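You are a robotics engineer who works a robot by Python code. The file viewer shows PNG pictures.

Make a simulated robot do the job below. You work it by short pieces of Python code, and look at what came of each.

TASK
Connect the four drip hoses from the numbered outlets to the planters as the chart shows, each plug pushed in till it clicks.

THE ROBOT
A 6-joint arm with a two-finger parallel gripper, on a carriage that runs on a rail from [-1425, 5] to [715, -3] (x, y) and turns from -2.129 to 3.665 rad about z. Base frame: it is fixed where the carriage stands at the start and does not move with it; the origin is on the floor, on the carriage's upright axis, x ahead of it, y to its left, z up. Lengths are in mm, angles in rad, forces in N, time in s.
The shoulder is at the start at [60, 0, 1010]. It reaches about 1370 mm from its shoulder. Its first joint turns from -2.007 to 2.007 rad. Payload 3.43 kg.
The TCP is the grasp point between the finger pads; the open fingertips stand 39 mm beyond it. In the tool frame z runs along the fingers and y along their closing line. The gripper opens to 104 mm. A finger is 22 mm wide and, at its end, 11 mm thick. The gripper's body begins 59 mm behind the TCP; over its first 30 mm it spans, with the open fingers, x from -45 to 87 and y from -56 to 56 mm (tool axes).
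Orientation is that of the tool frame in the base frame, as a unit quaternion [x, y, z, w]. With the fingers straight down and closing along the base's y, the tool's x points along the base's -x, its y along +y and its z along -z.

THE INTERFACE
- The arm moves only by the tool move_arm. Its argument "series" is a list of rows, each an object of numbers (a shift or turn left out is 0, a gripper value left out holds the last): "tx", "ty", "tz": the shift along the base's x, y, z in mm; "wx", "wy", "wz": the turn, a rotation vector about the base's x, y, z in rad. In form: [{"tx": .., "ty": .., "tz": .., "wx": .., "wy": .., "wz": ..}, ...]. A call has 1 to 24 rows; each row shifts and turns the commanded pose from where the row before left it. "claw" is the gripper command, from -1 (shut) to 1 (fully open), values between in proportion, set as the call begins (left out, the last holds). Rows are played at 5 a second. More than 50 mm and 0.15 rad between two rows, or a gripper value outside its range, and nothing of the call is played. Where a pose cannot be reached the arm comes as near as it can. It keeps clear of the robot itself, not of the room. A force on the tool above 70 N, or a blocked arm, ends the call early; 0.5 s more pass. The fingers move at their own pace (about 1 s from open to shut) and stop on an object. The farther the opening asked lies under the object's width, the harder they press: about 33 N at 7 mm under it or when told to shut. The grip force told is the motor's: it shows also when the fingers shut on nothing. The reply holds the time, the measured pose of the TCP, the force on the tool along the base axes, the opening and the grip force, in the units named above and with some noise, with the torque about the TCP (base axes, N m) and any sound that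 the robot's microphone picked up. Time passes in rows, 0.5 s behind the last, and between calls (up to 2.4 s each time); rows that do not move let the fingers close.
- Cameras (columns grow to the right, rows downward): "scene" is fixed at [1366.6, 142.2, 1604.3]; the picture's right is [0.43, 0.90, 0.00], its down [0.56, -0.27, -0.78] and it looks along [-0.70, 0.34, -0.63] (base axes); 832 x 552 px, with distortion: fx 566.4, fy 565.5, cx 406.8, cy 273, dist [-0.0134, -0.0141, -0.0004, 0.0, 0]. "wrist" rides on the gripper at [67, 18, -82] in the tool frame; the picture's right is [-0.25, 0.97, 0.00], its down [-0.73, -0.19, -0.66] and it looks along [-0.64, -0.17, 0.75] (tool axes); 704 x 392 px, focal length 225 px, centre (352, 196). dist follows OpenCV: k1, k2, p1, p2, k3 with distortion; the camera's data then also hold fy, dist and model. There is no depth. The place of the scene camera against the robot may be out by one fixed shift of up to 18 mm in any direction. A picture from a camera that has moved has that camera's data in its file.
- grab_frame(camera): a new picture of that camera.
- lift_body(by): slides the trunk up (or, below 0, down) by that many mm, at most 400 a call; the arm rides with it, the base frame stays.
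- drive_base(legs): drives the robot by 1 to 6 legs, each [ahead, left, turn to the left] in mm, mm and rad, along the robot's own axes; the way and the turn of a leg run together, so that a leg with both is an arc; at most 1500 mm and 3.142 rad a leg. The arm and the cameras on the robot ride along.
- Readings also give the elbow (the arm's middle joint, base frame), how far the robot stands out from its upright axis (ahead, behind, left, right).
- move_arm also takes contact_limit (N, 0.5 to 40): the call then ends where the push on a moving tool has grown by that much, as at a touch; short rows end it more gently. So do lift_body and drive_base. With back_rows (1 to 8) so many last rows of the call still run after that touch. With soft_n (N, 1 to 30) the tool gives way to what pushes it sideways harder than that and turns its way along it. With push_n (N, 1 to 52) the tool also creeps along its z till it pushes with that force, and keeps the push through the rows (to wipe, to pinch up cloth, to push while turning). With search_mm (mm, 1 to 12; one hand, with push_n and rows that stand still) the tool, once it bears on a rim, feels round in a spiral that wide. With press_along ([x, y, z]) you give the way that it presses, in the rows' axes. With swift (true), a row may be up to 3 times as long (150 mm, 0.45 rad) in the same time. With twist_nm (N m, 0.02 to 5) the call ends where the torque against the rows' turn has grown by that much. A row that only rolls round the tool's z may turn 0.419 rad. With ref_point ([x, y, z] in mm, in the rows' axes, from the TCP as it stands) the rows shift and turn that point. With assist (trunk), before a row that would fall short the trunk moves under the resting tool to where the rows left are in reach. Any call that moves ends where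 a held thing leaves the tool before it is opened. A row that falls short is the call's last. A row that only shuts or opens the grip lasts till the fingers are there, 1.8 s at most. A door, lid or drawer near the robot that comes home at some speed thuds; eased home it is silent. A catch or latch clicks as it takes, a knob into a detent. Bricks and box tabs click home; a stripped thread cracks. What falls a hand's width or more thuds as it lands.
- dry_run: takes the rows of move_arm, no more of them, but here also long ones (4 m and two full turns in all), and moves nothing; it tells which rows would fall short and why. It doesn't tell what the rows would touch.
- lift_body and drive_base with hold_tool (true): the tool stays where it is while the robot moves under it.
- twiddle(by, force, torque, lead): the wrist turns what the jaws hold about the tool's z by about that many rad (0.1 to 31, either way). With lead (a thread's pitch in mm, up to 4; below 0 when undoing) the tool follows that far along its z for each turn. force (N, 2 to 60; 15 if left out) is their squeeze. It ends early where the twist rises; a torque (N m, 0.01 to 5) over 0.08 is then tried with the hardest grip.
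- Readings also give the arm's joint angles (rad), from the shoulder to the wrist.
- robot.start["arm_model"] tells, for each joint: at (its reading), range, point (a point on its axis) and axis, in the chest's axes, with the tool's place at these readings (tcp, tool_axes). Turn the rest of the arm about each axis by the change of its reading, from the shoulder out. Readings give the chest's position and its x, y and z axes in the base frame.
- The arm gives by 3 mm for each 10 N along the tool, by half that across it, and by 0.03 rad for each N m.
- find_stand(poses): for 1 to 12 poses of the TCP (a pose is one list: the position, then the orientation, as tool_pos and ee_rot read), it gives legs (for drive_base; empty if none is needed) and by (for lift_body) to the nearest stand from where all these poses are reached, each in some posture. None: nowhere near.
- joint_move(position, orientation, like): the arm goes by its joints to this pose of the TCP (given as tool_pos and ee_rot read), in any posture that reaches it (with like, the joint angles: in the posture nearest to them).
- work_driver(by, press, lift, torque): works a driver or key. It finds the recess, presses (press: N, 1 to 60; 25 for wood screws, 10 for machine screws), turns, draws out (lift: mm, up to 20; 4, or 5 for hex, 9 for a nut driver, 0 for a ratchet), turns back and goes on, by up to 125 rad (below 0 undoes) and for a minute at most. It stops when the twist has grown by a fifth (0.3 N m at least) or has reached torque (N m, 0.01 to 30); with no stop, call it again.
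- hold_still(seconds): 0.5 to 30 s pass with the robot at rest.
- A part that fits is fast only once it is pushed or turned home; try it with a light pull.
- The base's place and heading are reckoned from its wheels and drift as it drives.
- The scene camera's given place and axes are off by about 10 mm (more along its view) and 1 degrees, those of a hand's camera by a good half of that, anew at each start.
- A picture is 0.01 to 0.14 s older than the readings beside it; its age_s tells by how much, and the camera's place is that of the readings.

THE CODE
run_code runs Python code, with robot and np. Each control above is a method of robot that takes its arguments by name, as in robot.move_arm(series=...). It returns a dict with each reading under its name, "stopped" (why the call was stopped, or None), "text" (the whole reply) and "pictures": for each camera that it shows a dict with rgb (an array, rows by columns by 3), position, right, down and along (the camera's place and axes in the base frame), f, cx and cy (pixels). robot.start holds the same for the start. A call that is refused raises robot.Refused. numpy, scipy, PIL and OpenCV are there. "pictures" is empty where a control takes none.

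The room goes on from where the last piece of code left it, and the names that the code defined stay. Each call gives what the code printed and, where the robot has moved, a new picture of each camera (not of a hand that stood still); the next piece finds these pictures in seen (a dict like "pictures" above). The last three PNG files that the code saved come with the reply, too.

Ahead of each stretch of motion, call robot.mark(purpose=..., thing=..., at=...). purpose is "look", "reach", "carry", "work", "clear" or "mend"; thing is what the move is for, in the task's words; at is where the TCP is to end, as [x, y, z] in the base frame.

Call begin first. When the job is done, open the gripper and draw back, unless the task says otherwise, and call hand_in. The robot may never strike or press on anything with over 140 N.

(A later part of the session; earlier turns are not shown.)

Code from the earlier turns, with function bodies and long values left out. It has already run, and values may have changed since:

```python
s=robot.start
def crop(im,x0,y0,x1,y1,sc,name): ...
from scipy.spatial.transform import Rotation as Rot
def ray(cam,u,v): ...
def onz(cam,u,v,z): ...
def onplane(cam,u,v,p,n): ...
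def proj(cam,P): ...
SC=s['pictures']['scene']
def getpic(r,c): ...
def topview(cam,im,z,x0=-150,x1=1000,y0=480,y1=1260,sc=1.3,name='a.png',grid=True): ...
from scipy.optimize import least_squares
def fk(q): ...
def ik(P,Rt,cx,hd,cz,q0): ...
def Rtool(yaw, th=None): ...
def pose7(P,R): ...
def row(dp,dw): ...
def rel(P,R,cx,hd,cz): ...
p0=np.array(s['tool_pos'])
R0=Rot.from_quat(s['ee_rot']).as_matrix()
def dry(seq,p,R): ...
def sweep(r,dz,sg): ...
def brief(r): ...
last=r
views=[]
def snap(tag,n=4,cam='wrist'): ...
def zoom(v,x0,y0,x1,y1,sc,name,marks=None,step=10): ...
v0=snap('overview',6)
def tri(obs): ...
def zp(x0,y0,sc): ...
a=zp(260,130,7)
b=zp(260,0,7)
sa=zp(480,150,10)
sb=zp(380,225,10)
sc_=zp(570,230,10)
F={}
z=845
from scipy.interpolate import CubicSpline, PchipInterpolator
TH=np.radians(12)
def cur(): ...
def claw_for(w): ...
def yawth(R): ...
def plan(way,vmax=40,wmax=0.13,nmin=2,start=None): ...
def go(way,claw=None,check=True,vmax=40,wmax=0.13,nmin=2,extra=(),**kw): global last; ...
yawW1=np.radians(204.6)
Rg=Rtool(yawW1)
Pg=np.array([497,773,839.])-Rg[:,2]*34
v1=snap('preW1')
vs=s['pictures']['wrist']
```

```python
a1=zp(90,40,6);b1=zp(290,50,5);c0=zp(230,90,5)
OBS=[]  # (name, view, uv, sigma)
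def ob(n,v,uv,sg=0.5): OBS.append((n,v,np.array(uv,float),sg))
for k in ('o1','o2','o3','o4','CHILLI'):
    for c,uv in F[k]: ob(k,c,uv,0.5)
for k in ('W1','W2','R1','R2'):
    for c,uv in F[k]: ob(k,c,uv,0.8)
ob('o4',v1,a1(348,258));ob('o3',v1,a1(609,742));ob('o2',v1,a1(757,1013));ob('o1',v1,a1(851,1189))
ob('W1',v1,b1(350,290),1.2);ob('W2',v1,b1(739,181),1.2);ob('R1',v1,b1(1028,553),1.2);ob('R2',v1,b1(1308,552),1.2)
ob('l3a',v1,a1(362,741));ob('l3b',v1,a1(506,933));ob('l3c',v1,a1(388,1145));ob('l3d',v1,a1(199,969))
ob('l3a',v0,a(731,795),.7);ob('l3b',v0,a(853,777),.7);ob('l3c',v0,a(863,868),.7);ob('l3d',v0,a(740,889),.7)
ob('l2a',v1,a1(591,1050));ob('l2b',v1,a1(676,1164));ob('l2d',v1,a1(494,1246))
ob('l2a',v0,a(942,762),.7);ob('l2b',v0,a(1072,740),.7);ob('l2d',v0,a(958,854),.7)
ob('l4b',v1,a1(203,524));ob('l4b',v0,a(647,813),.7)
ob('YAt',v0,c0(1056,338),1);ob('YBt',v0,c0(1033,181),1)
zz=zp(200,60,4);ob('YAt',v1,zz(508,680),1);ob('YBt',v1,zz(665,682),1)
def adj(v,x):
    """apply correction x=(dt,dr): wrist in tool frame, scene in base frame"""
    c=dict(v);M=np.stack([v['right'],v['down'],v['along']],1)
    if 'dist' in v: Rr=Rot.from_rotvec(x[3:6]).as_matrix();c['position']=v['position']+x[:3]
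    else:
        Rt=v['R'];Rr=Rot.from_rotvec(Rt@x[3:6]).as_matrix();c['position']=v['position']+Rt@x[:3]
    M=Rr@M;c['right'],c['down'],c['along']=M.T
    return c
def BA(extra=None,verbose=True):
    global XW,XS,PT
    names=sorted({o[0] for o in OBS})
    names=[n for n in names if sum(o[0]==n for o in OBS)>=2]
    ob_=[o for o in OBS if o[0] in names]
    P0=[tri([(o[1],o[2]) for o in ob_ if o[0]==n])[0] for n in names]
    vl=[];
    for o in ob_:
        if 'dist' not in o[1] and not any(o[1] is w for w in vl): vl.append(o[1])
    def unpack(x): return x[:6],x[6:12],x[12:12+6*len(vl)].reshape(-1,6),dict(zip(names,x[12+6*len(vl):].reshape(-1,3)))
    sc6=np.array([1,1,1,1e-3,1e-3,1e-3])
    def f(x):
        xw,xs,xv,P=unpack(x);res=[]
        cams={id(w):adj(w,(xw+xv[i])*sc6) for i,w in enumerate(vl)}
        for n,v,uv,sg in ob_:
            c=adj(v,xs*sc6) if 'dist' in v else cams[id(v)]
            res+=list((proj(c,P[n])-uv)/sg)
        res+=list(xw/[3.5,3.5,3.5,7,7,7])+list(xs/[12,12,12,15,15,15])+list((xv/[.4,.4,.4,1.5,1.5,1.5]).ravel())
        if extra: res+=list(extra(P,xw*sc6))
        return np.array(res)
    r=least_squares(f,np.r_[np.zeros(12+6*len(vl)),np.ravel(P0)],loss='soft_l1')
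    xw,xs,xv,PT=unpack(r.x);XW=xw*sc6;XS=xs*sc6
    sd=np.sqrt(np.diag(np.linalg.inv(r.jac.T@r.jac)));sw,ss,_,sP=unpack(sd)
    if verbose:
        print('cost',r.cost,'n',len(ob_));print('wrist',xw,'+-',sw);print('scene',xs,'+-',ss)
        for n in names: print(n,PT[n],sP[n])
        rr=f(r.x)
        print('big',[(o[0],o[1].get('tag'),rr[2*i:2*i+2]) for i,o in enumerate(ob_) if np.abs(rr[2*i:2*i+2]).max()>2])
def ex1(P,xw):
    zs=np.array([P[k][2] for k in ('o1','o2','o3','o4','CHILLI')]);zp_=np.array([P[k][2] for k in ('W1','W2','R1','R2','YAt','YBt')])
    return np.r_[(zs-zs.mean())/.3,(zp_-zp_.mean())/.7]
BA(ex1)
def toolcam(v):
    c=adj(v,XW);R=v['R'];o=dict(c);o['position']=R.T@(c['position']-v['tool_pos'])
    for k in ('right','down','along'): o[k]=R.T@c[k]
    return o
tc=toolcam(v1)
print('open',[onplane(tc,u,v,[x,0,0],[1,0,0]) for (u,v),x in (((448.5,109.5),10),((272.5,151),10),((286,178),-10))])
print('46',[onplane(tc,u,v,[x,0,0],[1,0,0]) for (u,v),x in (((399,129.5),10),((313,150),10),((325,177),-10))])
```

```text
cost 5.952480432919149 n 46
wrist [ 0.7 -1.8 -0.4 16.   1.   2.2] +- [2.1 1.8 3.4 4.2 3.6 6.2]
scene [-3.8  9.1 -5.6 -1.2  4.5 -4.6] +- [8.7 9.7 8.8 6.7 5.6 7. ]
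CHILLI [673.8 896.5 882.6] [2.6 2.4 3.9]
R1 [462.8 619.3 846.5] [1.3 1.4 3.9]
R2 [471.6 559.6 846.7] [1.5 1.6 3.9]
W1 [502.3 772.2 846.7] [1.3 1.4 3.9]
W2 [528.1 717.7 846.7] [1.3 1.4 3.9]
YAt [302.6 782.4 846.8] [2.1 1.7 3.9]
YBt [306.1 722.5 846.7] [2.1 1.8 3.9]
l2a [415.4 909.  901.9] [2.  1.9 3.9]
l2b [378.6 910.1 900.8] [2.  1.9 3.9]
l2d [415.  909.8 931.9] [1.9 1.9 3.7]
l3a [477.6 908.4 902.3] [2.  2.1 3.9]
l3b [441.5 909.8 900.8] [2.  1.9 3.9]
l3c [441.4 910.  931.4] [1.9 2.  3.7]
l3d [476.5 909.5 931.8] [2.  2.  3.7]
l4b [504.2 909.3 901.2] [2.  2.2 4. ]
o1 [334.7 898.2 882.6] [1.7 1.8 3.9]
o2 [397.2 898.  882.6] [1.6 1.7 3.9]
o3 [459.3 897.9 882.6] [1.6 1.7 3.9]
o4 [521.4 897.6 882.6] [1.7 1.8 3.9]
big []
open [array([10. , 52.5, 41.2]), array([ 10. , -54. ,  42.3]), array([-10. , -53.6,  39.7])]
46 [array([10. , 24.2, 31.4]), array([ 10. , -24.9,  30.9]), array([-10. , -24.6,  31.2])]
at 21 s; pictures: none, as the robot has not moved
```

```python
c=adj(v1,XW);zc=846.7
for nm,pts in dict(W1=dict(tip=(390,440),f1=(324,380),f2=(418,350),r1=(281,238),r2=(385,205),boot=(314,160)),W2=dict(tip=(733,351),f1=(680,268),f2=(796,255),r1=(679,108),r2=(804,88),boot=(741,28))).items():
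    Q={k:onz(c,*b1(*p),zc) for k,p in pts.items()}
    f_=(Q['f1']+Q['f2'])/2;r_=(Q['r1']+Q['r2'])/2;d=Q['tip']-Q['boot']
    print(nm,'front',f_,'rear',r_,'len',np.linalg.norm(f_-r_),'dia',np.linalg.norm(Q['f1']-Q['f2']),np.linalg.norm(Q['r1']-Q['r2']),'tip',Q['tip'],np.linalg.norm(Q['tip']-f_),'boot',np.linalg.norm(Q['boot']-r_),'yaw',np.degrees(np.arctan2(d[1],d[0]))%360,np.degrees(np.arctan2((f_-r_)[1],(f_-r_)[0]))%360)
c=adj(v0,XW)
print('W1',[onz(c,*a(*p),zc) for p in ((585,288),(445,395))])
print('R2',[onz(c,*b(*p),zc) for p in ((160,322),(278,245),(215,412),(330,335),(382,238))])
print('B1',[onz(c,*b(*p),zc) for p in ((1022,420),(1043,512),(1170,360),(1188,455),(945,500))])
sc2=snap('s',6,'scene');zoom(sc2,460,130,570,270,8,'a.png')
```

```text
W1 front [489.  766.  846.7] rear [513.  777.1 846.7] len 26.405900141398934 dia 16.762473176227594 16.52975660586055 tip [474.1 759.2 846.7] 16.426032855477672 boot 9.783657815452099 yaw 205.0454210162468 204.78960895021646
W2 front [516.  711.7 846.7] rear [539.3 723.  846.7] len 25.890430881495085 dia 18.272894586287023 17.363162321918193 tip [500.5 704.9 846.7] 16.97484896330526 boot 9.476473380655515 yaw 205.33225046927757 205.6417139172669
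W1 [array([474.4, 758.9, 846.7]), array([523.2, 781.4, 846.7])]
R2 [array([485. , 554.4, 846.7]), array([459.4, 550.5, 846.7]), array([482.2, 570.1, 846.7]), array([456.4, 565.5, 846.7]), array([441.5, 555.1, 846.7])]
B1 [array([338.7, 616.6, 846.7]), array([337.2, 633.3, 846.7]), array([311.5, 615.2, 846.7]), array([309.8, 631.8, 846.7]), array([354.8, 625.6, 846.7])]
at 21 s; pictures: a.png
```

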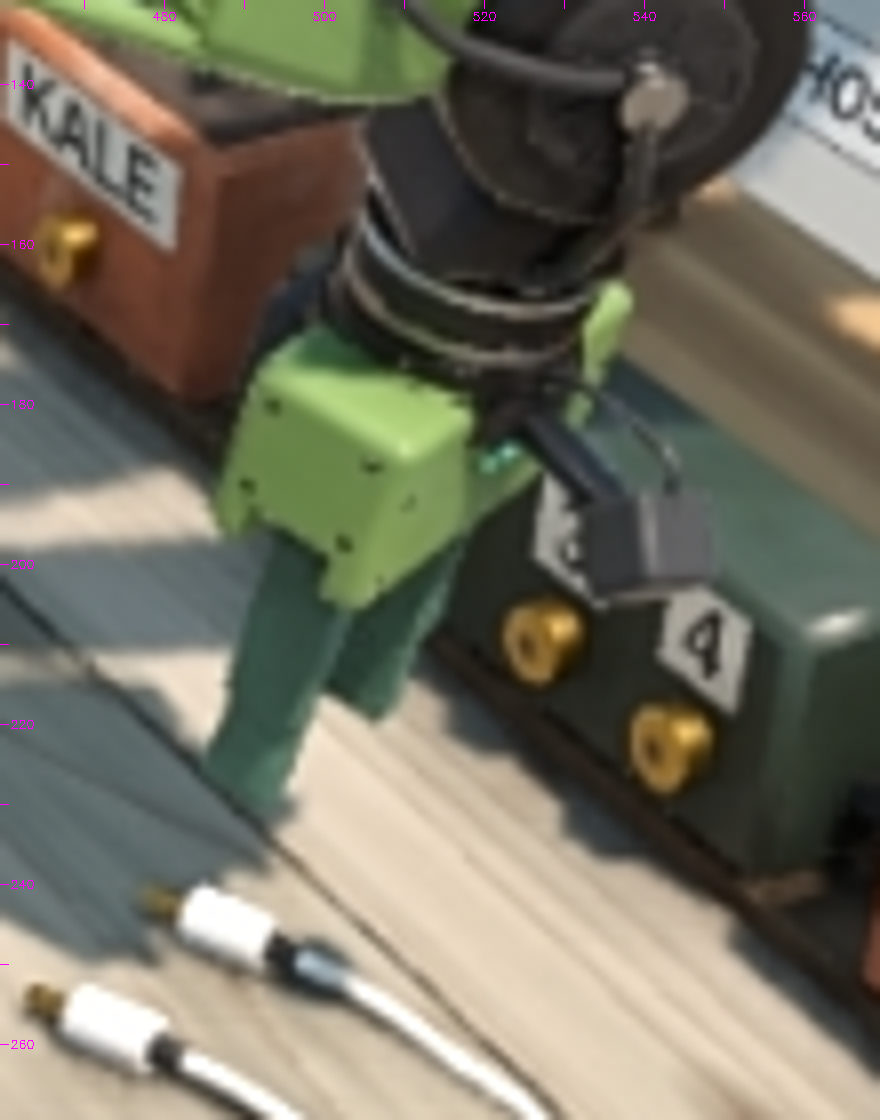

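```python
yaw=np.radians(205);Rg=Rtool(yaw);d=np.array([np.cos(yaw),np.sin(yaw),0])
G=np.array([489,766,846.7])-15*d
Pg=G-Rg[:,2]*21
go([(Pg-Rg[:,2]*22,Rg)],claw=claw_for(28),vmax=25)
v2=snap('nearW1')
c=adj(v2,XW)
zoom(v2,290,90,450,230,7,'a.png',marks=[proj(c,G+d*t) for t in (31.4,15,0,-11.4,-21)])
zoom(v2,0,60,260,330,4,'b.png',marks=[proj(c,PT[k]) for k in ('o1','o2','o3','o4')])
```

```text
{'time_s': 22.6, 'stopped': None, 'tool_pos': [511.1, 776.2, 890.5], 'ee_rot': [0.971, 0.218, -0.1, 0.022], 'contact_force': [-0.3, 0.8, -0.5], 'width': 27.9, 'grip_force': 0.0, 'joint angles': [0.18, 0.436, 0.0, 1.653, 0.171, 1.187, -2.318], 'robot x, y, heading': [374.6, 0.4, 1.521], 'chest position': [375.2, -0.9, 679.2]}
   ['moment: [0.03, 0.03, 0.01]', "joints allow a turn about the tool's z of: [5.236, -0.698]"]
   rows 4 err [0.4 0.1 1.7] [ 3. -4.  5.] mrad
at 23 s; pictures: scene, wrist, a.png, b.png
```

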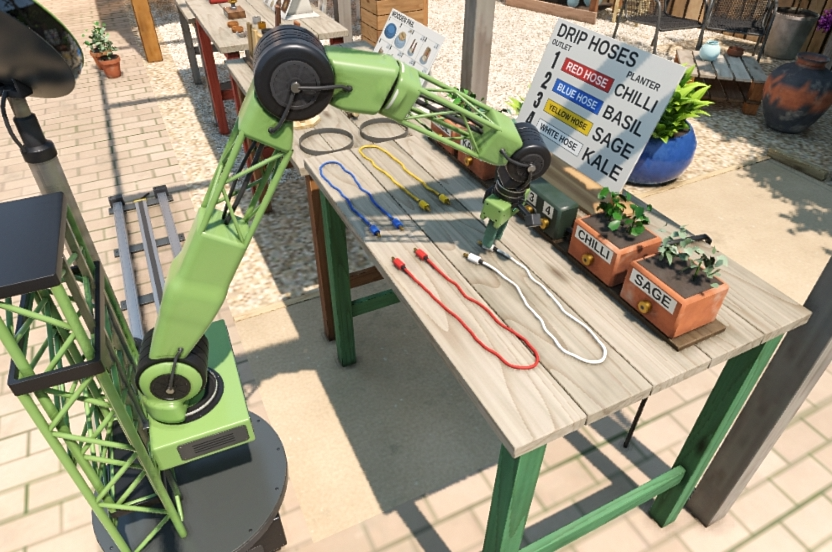

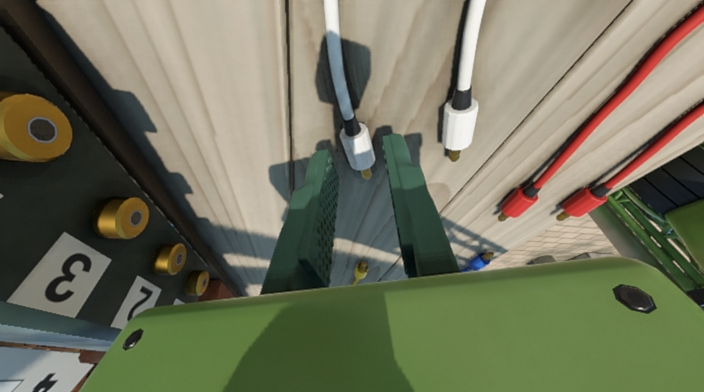

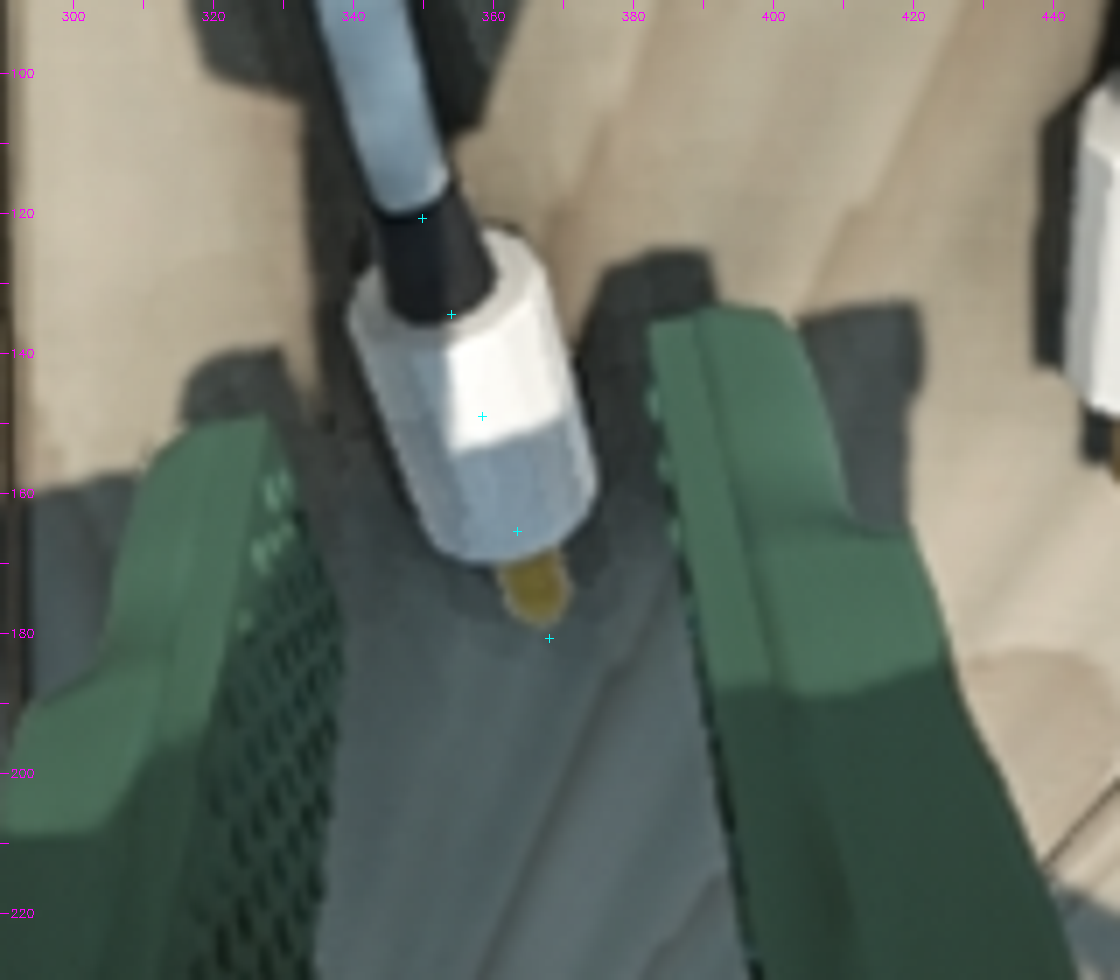

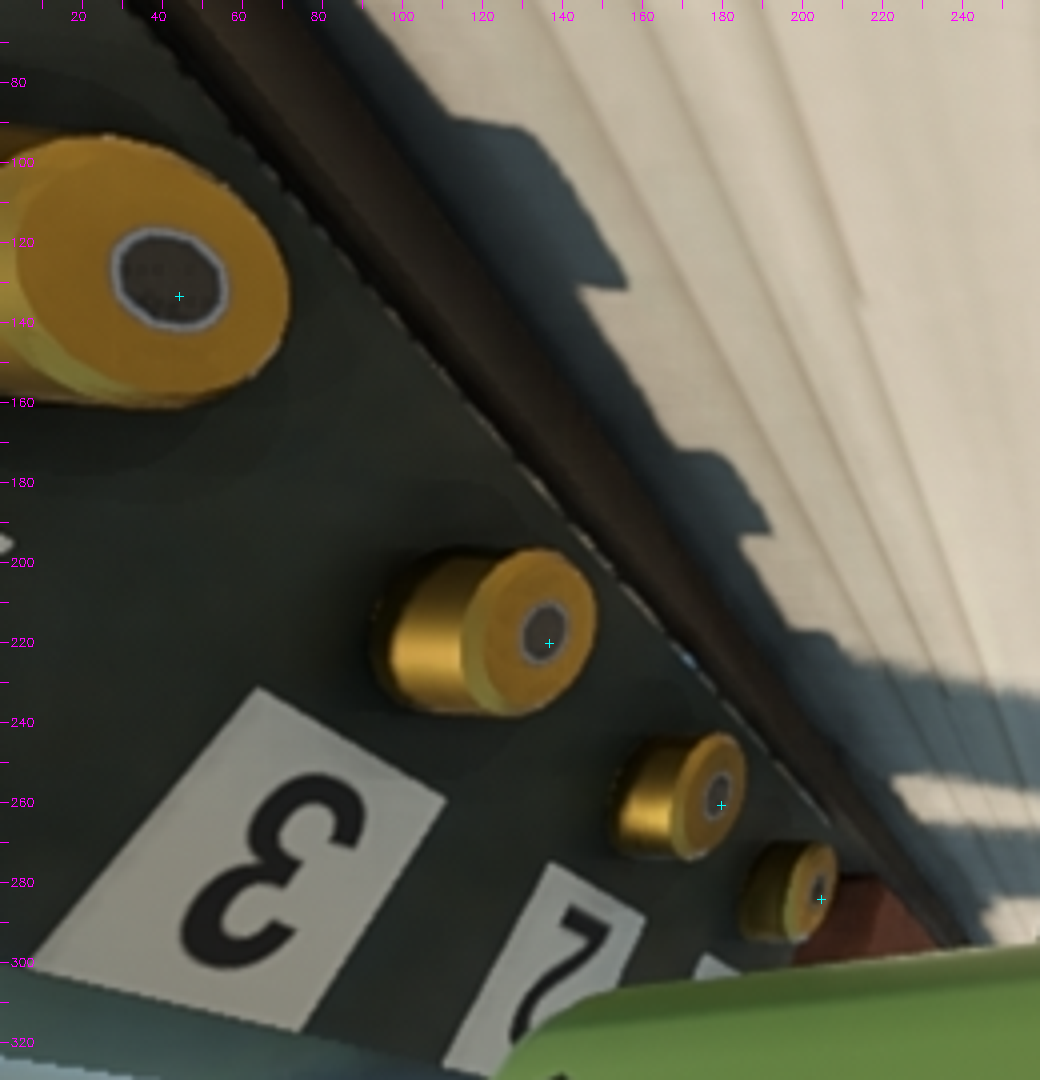

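```python
a2=zp(290,90,7);b2=zp(0,60,4)
ob('o4',v2,b2(171,280));ob('o3',v2,b2(544,632));ob('o2',v2,b2(718,797));ob('o1',v2,b2(819,889))
ob('l3a',v2,b2(258,687));ob('l3b',v2,b2(448,800));ob('l3c',v2,b2(299,1033));ob('l3d',v2,b2(26,968))
ob('l2a',v2,b2(549,862));ob('l2b',v2,b2(646,917));ob('l2d',v2,b2(442,1066))
ob('W1t',v2,a2(540,612),.8);ob('W1t',v1,b1(388,432),.8);ob('W1t',v0,a(582,290),1)
ob('W1b',v2,a2(410,192),.8);ob('W1b',v1,b1(314,158),.8);ob('W1b',v0,a(447,394),1)
def ex1(P,xw):
    zs=np.array([P[k][2] for k in ('o1','o2','o3','o4','CHILLI')]);zp_=np.array([P[k][2] for k in ('W1','W2','R1','R2','YAt','YBt','W1t','W1b')])
    return np.r_[(zs-zs.mean())/.3,(zp_-zp_.mean())/.7]
BA(ex1)
tc=toolcam(v1)
print('open',[onplane(tc,u,v,[x,0,0],[1,0,0]) for (u,v),x in (((448.5,109.5),11),((272.5,151),11),((286,178),-11))])
print('46',[onplane(tc,u,v,[x,0,0],[1,0,0]) for (u,v),x in (((399,129.5),11),((313,150),11),((325,177),-11))])
print('28',[onplane(tc,u,v,[x,0,0],[1,0,0]) for (u,v),x in ((a2(648,322),11),(a2(268,415),11),(a2(340,610),-11))])
for v in views:
    t=v['R'].T@(v['position']-v['tool_pos']);print(t,np.round(v['R'].T@v['along'],4)*1000,np.round(v['R'].T@v['right'],4)*1000)
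for i in range(5):
    f=robot.grab_frame(camera='wrist')['pictures']['wrist'];print(f['position'],f['along']*1000,f['right']*1000)
```

```text
cost 10.889923514454264 n 63
wrist [ 1.  -1.4 -0.4 17.3  1.4  1.8] +- [1.7 1.7 3.4 3.6 3.3 6.1]
scene [-0.1  7.5 -3.9 -0.9  4.2 -4. ] +- [7.9 9.  8.3 6.4 5.5 6.6]
CHILLI [674.8 897.7 881.3] [2.4 2.3 3.6]
R1 [463.2 619.2 845.2] [1.3 1.2 3.7]
R2 [472.  559.3 845.3] [1.5 1.4 3.7]
W1 [502.7 772.5 845.4] [1.3 1.4 3.7]
W1b [522.7 782.  845.4] [1.2 1.3 3.7]
W1t [476.1 760.1 845.3] [1.2 1.1 3.7]
W2 [528.7 717.8 845.4] [1.2 1.4 3.7]
YAt [302.2 782.8 845.4] [2.  1.7 3.7]
YBt [305.8 722.7 845.4] [2.  1.8 3.7]
l2a [415.4 910.1 900.9] [1.8 1.7 3.6]
l2b [378.6 911.3 899.9] [1.9 1.7 3.6]
l2d [414.4 910.6 930.9] [1.7 1.7 3.6]
l3a [477.3 909.9 900.8] [1.7 1.7 3.6]
l3b [442.2 910.3 900.5] [1.8 1.7 3.6]
l3c [441.8 910.7 931. ] [1.7 1.7 3.6]
l3d [476.3 910.6 930.9] [1.6 1.7 3.6]
l4b [504.5 910.4 900.2] [1.9 2.  3.8]
o1 [334.3 899.  881.2] [1.6 1.6 3.6]
o2 [396.9 899.  881.3] [1.5 1.5 3.6]
o3 [459.3 898.9 881.3] [1.5 1.5 3.6]
o4 [521.7 898.8 881.3] [1.6 1.6 3.6]
big []
open [array([11. , 52.3, 39.9]), array([ 11. , -53. ,  40.7]), array([-11. , -54.6,  41.7])]
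46 [array([11. , 24.3, 30.1]), array([ 11. , -24.2,  29.5]), array([-11. , -25.1,  33.1])]
28 [array([11. , 15.1, 27.8]), array([ 11. , -15.1,  26.9]), array([-11. , -16.1,  30.6])]
[ 66.6  17.9 -82.3] [-635.2 -165.7  754.4] [-254.7  967.    -1.9]
[ 66.1  16.6 -82.5] [-635.7 -164.1  754.2] [-251.8  967.7   -1.6]
[ 67.8  17.7 -80.6] [-634.  -165.3  755.4] [-251.9  967.8    0.4]
[593.5 795.5 955.6] [-771.1 -181.1 -610.3] [ 190.6 -980.4   50.1]
[593.5 795.5 955.6] [-771.1 -181.1 -610.3] [ 190.6 -980.4   50.1]
[593.5 795.5 955.6] [-771.1 -181.1 -610.3] [ 190.6 -980.4   50.1]
[593.5 795.5 955.6] [-771.1 -181.1 -610.3] [ 190.6 -980.4   50.1]
[593.5 795.5 955.6] [-771.1 -181.1 -610.3] [ 190.6 -980.4   50.1]
at 23 s; pictures: none, as the robot has not moved
```

```python
MC=np.stack([[-0.2531,0.9674,0],[-0.7281,-0.1905,-0.6585],[-0.637,-0.1668,0.7526]],1);U_,_,V_=np.linalg.svd(MC);MC=U_@V_
TC=np.array([66.9,17.5,-82.0])
def pose_from_cam(v):
    M=np.stack([v['right'],v['down'],v['along']],1);U_,_,V_=np.linalg.svd(M@MC.T);R=U_@V_
    return np.array(v['position'])-R@TC,R
for v in views:
    p,R=pose_from_cam(v);print(p-v['tool_pos']);v['tool_pos'],v['R']=p,R
def cur():
    return pose_from_cam(robot.grab_frame(camera='wrist')['pictures']['wrist'])
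_snap=snap
def snap(tag,n=4,cam='wrist'):
    v=_snap(tag,n,cam)
    v['tool_pos'],v['R']=pose_from_cam(v) if cam=='wrist' else cur()
    return v
yaw=np.radians(205.2);Rg=Rtool(yaw);d=np.array([np.cos(yaw),np.sin(yaw),0])
G=np.array([503.7,773.0,845.4])
p,R=cur();print(p)
P1=G-Rg[:,2]*25
rows=[row((P1-p)/4,Rot.from_matrix(Rg@R.T).as_rotvec()/4)]*4+[row(Rg[:,2]*1.25,[0,0,0])]*8
last=robot.move_arm(series=rows,contact_limit=3);brief(last)
p,R=cur();print(p,R.T@(G-p))
```

```text
[-0.5  0.1  0.1]
[-0.8  0.3  0.5]
[ 0.9  0.  -1.9]
[512.  776.2 888.6]
{'time_s': 24.6, 'stopped': "stopped in row 8: the force on the tool changed by as much as was asked; the commanded pose now lies on the row's line, as far along as the tool got", 'tool_pos': [506.8, 776.5, 867.8], 'ee_rot': [0.971, 0.214, -0.105, 0.024], 'contact_force': [0.4, 0.5, 0.5], 'width': 27.9, 'grip_force': 0.2, 'joint angles': [0.178, 0.45, 0.0, 1.682, 0.187, 1.15, -2.321], 'robot x, y, heading': [374.6, 0.3, 1.521], 'chest position': [375.2, -1.0, 679.2]}
   ['moment: [0.03, 0.02, -0.01]', "joints allow a turn about the tool's z of: [5.236, -0.698]", "stopped in row 8: the force on the tool changed by as much as was asked; the commanded pose now lies on the row's line, as far along as the tool got"]
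[505.4 774.8 866.8] [ 2.3  0.9 21.4]
at 25 s; pictures: scene, wrist
```

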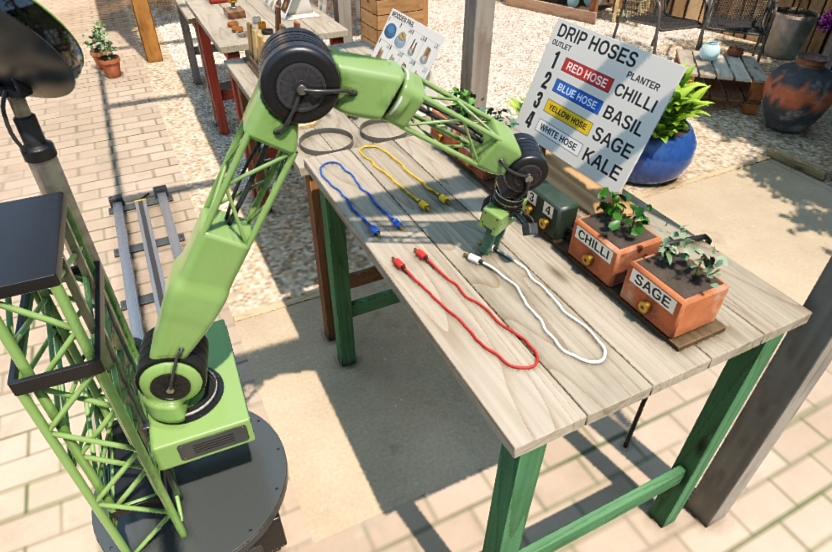

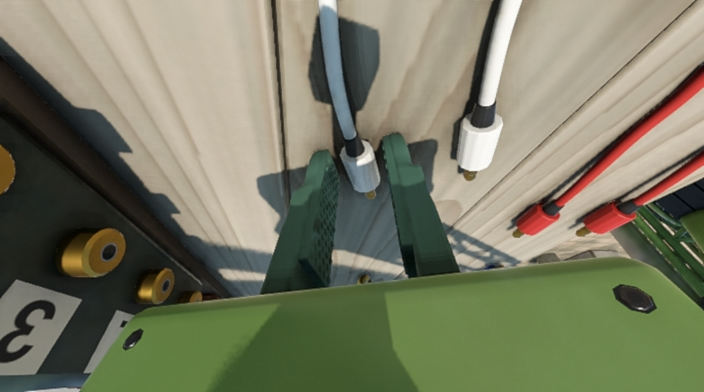

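```python
v3=snap('atW1');c=adj(v3,XW)
print(v3['tool_pos'])
zoom(v3,290,100,450,230,7,'a.png',marks=[proj(c,G+d*t) for t in (31,15,0,-11,-21)])
zoom(v3,40,200,220,320,6,'b.png',marks=[proj(c,PT[k]) for k in ('o1','o2','o3')])
sc3=snap('s',6,'scene');zoom(sc3,460,200,530,270,14,'c.png')
```

```text
[505.4 774.8 866.8]
at 25 s; pictures: a.png, b.png, c.png
```

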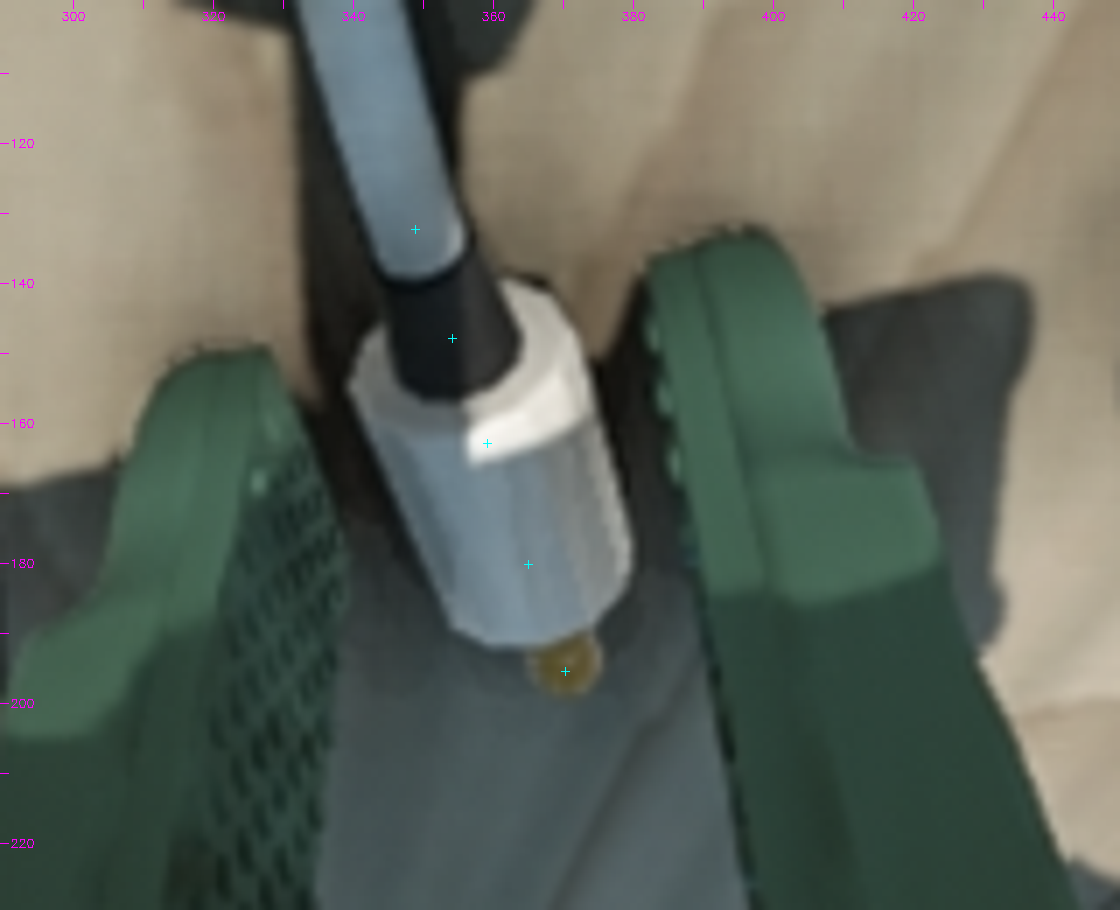

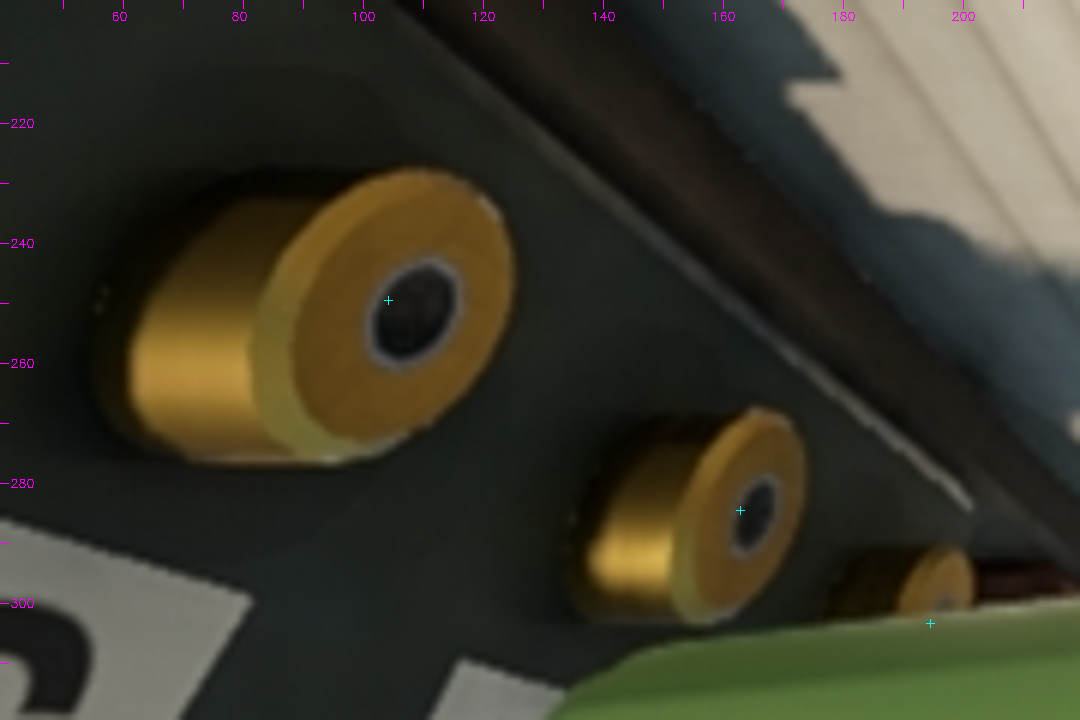

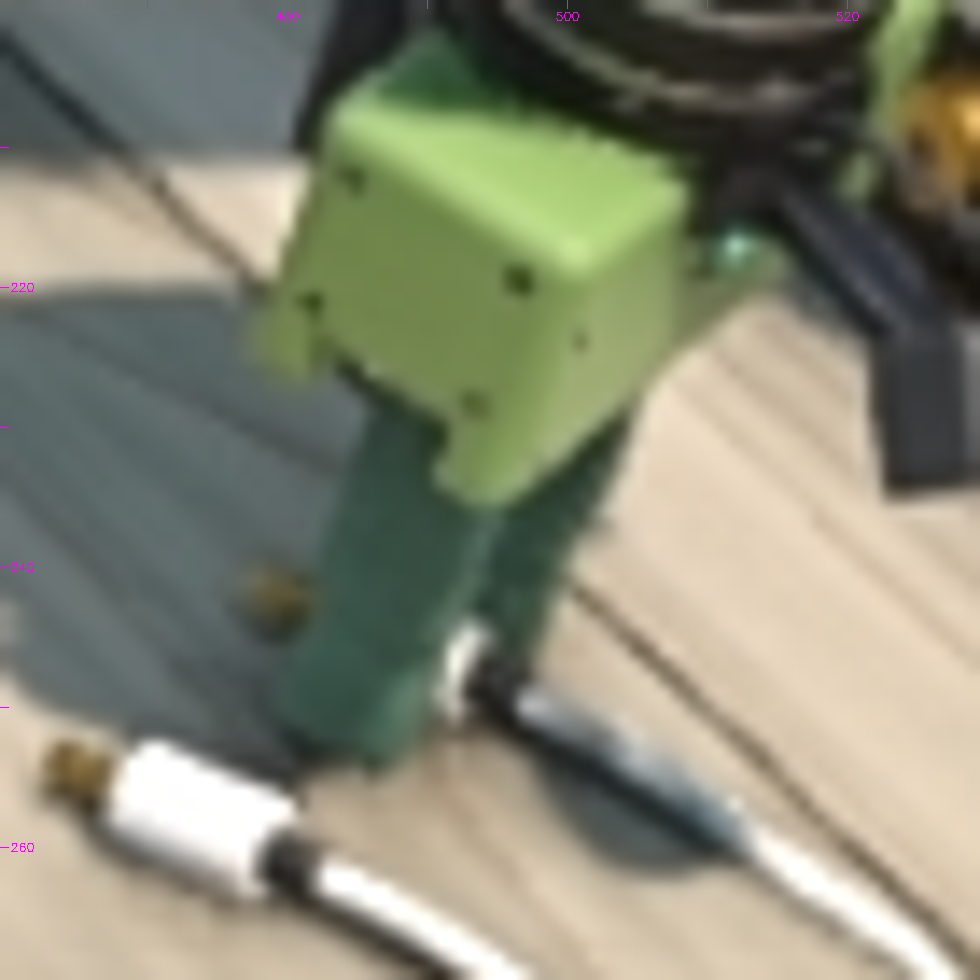

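```python
last=robot.move_arm(series=[row([0,0,0],[0,0,0])],claw=-1);brief(last)
v4=snap('heldW1');print(v4['tool_pos'])
zoom(v4,290,100,450,230,7,'a.png')
```

```text
{'time_s': 25.4, 'stopped': None, 'tool_pos': [506.7, 776.5, 867.8], 'ee_rot': [0.971, 0.214, -0.105, 0.024], 'contact_force': [-0.7, 0.4, 0.4], 'width': 16.7, 'grip_force': 32.8, 'joint angles': [0.178, 0.45, 0.0, 1.682, 0.187, 1.15, -2.321], 'robot x, y, heading': [374.6, 0.3, 1.521], 'chest position': [375.2, -0.9, 679.2]}
   ['mean force: [-0.17, 0.26, 0.1]', 'moment: [0.0, 0.0, 0.03]', "joints allow a turn about the tool's z of: [5.236, -0.698]"]
[505.3 774.8 866.7]
at 25 s; pictures: scene, wrist, a.png
```

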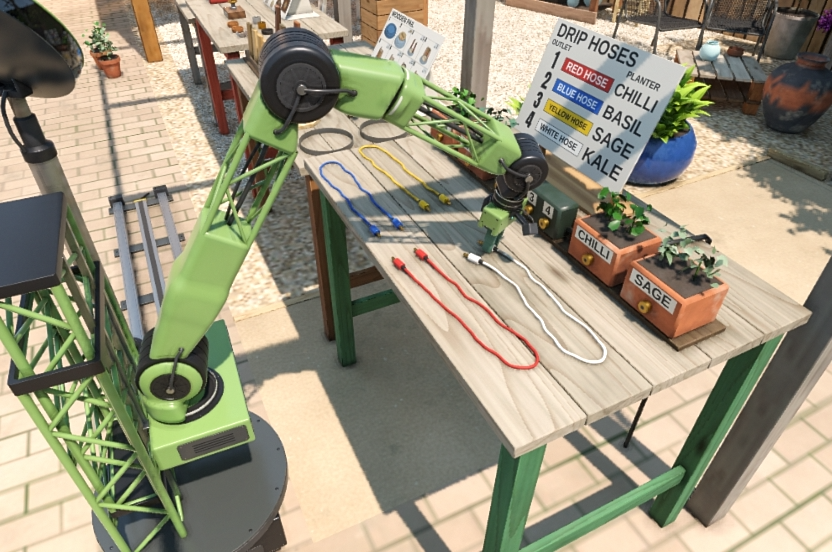

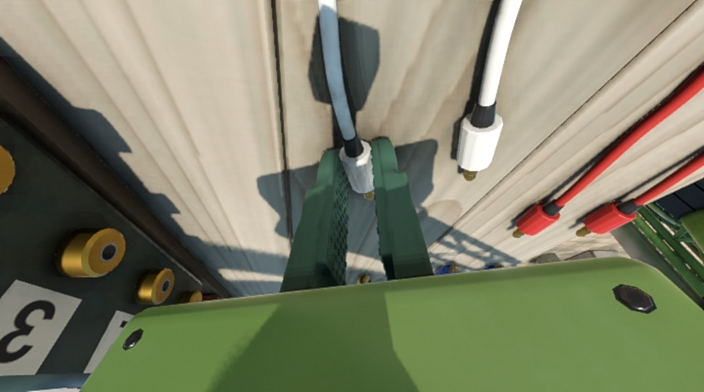

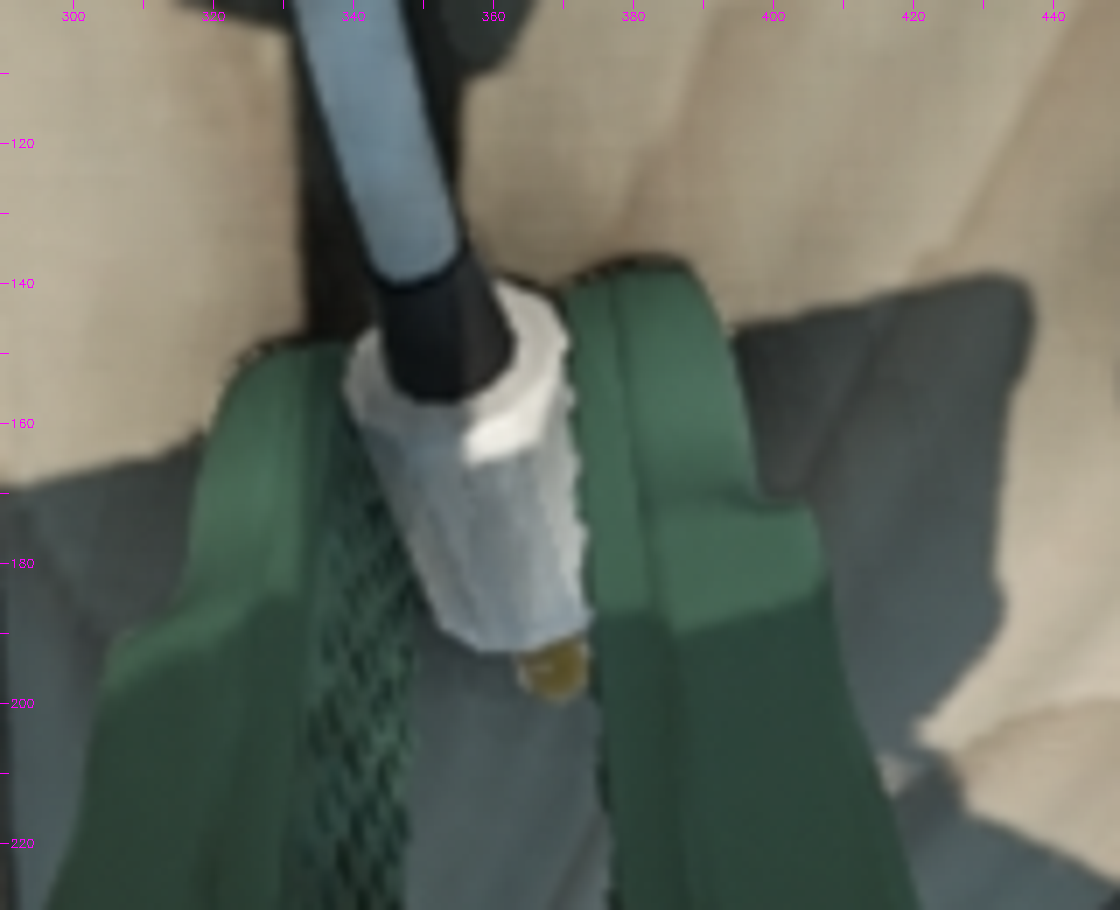

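```python
def rmean(Rs,ws):
    return Rot.from_matrix(np.array(Rs)).mean(weights=ws).as_matrix()
def readpose(): return np.array(last['tool_pos'],float),Rot.from_quat(last['ee_rot']).as_matrix()
def campose(): return pose_from_cam(robot.grab_frame(camera='wrist')['pictures']['wrist'])
def fuse(pred=None,w=0.6):
    global EST
    a_,b_=readpose(),campose()
    if pred is None: w=0;pred=a_
    u=(1-w)/2
    EST=(w*pred[0]+u*a_[0]+u*b_[0],rmean([pred[1],a_[1],b_[1]],[w+1e-9,u,u]))
    return EST
def cur(): return EST[0].copy(),EST[1].copy()
fuse((np.array([505.55,775.75,867.35]),Rg),0.4)
def setpose(v,p,R):
    v['tool_pos'],v['R']=p.copy(),R.copy();v['position']=p+R@TC;v['right'],v['down'],v['along']=(R@MC).T
def snap(tag,n=4,cam='wrist'):
    v=_snap(tag,n,cam)
    if cam=='wrist': setpose(v,*cur())
    else: v['tool_pos'],v['R']=cur()
    return v
setpose(v3,*cur());setpose(v4,*cur())
setpose(v2,np.array([510.7,776.6,889.55]),v2['R']);setpose(v1,np.array([517.6,782.0,945.4]),v1['R'])
def go(way,claw=None,check=True,vmax=40,wmax=0.13,nmin=2,extra=(),**kw):
    global last
    rows=plan(way,vmax,wmax,nmin)+list(extra)
    assert len(rows)<=24,len(rows)
    if check:
        t=robot.dry_run(series=rows)['text']
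        if 'every row' not in t: print('NOT RUN',t);return None
    if claw is not None: kw['claw']=claw
    last=robot.move_arm(series=rows,**kw);brief(last)
    tg=(np.array(way[-1][0],float),way[-1][1])
    p,R=fuse(None if last['stopped'] else tg);print('   rows',len(rows),'est-target',p-tg[0],np.round(Rot.from_matrix(R@tg[1].T).as_rotvec()*1000,0),'mrad')
    return last
b3=zp(40,200,6);a3=zp(290,100,7)
ob('o3',v3,b3(414,312));ob('o2',v3,b3(754,515));ob('l3b',v3,b3(253,598));ob('l2a',v3,b3(461,658))
ob('W1t',v3,a3(566,668),1);ob('W1b',v3,a3(425,257),.8)
BA(ex1)
tc=toolcam(v4);Rw=Rtool(np.pi/2);upT=Rw.T@[0,0,1];fwT=Rw.T@[0,1,0]
ZAX=PT['W1'][2];zg=(EST[0][2]-ZAX)/np.cos(TH);print('zg',zg)
def inhand(uv): 
    q=onplane(tc,*uv,[0,0,zg],upT);return q,Rw@(q-[0,0,zg])
print('tip',inhand(a3(554,668)),'boot',inhand(a3(420,260)))
```

```text
cost 13.41760443316616 n 69
wrist [ 1.7 -1.3 -0.6 17.5 -1.5  2. ] +- [1.6 1.6 3.5 3.5 3.2 6.1]
scene [-0.6  7.5 -3.6 -0.8  4.5 -4.3] +- [7.6 8.9 8.2 6.4 5.4 6.6]
CHILLI [674.6 897.6 882.5] [2.3 2.2 3.6]
R1 [462.9 619.3 846.3] [1.3 1.2 3.7]
R2 [471.7 559.4 846.4] [1.5 1.3 3.7]
W1 [502.6 772.6 846.5] [1.3 1.4 3.7]
W1b [522.3 782.2 846.6] [1.1 1.3 3.7]
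W1t [476.  760.5 846.2] [1.2 1.1 3.7]
W2 [528.5 718.  846.4] [1.1 1.3 3.7]
YAt [302.1 782.8 846.6] [2.2 1.7 3.7]
YBt [305.6 722.7 846.5] [2.1 1.8 3.7]
l2a [414.7 910.5 901.5] [1.8 1.6 3.6]
l2b [378.5 911.4 901. ] [1.9 1.7 3.6]
l2d [414.4 910.7 931.9] [1.7 1.7 3.6]
l3a [477.4 909.7 901.9] [1.7 1.6 3.6]
l3b [442.7 910.  901.8] [1.7 1.6 3.6]
l3c [441.9 910.7 931.9] [1.7 1.6 3.6]
l3d [476.4 910.6 931.8] [1.6 1.6 3.6]
l4b [504.5 910.3 901. ] [1.9 1.9 3.8]
o1 [334.3 899.1 882.5] [1.6 1.6 3.6]
o2 [396.9 899.  882.5] [1.5 1.5 3.6]
o3 [459.4 898.7 882.5] [1.5 1.4 3.6]
o4 [521.8 898.4 882.5] [1.5 1.5 3.6]
big []
zg 21.299888824342432
tip (array([-26.4,   0.4,  26.9]), array([-0.4, 27. ,  0. ])) boot (array([20.9,  0.6, 16.9]), array([ -0.6, -21.3,   0. ]))
at 25 s; pictures: none, as the robot has not moved
```

```python
YW=np.radians(89.9)
def tcp_for(G,yaw,zg_=None):
    R=Rtool(yaw);return np.array(G,float)-R[:,2]*(zg if zg_ is None else zg_),R
TIP=30.7
S=PT['o4'].copy()
fin=tcp_for(S-[0,TIP+14,0],YW)
robot.mark(purpose='carry',thing='white hose plug to outlet 4',at=[float(x) for x in tcp_for(S-[0,14.7,0],YW)[0]])
go([tcp_for([506,777,868],np.radians(197)),tcp_for([519,812,886],np.radians(135)),tcp_for(S-[0,TIP+26,0],np.radians(97)),fin])
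v5=snap('pre4');c=adj(v5,XW)
zoom(v5,290,120,450,260,7,'a.png',marks=[proj(c,S)])
```

```text
{'time_s': 29.2, 'stopped': None, 'tool_pos': [520.7, 850.0, 902.0], 'ee_rot': [-0.703, 0.703, 0.076, 0.075], 'contact_force': [0.2, -0.6, -0.7], 'width': 17.3, 'grip_force': 32.9, 'joint angles': [0.14, 0.433, 0.0, 1.627, 0.054, 0.871, -0.218], 'robot x, y, heading': [374.6, 0.3, 1.521], 'chest position': [375.2, -0.9, 679.2]}
   ['moment: [0.03, 0.02, 0.03]', "joints allow a turn about the tool's z of: [3.142, -2.793]"]
   rows 17 est-target [-0.4  0.3 -0.6] [1. 0. 0.] mrad
at 29 s; pictures: scene, wrist, a.png
```

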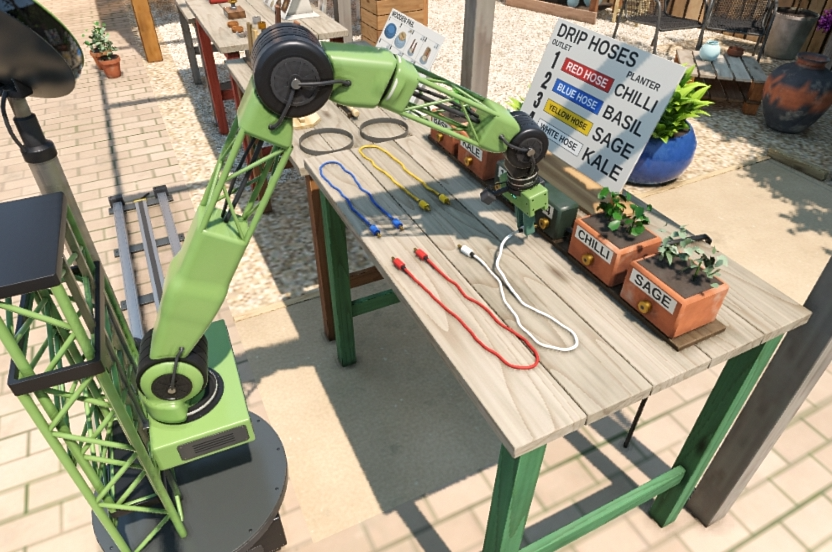

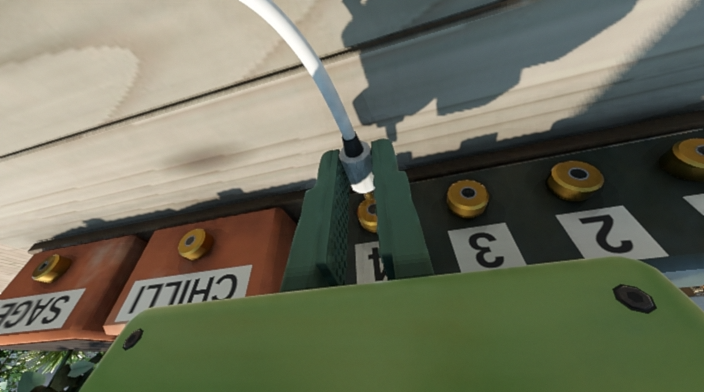

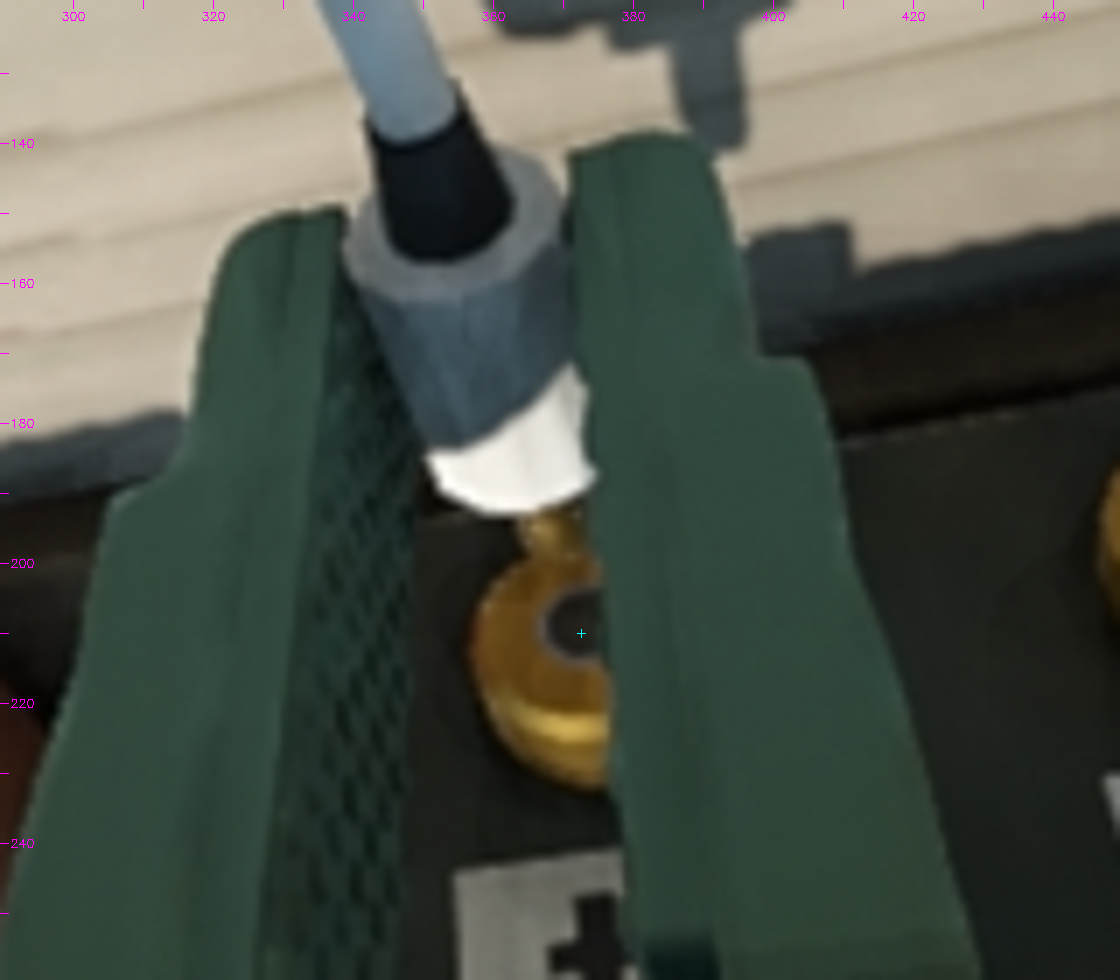

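```python
zoom(v5,430,120,704,260,5,'a.png',marks=[proj(c,PT[k]) for k in ('o1','o2','o3')])
zoom(v5,10,200,250,330,5,'b.png',marks=[proj(c,PT[k]) for k in ('CHILLI',)])
sc5=snap('s',6,'scene');zoom(sc5,490,195,570,260,12,'c.png',marks=[proj(adj(sc5,XS),PT['o4'])])
```

```text
at 29 s; pictures: a.png, b.png, c.png
```

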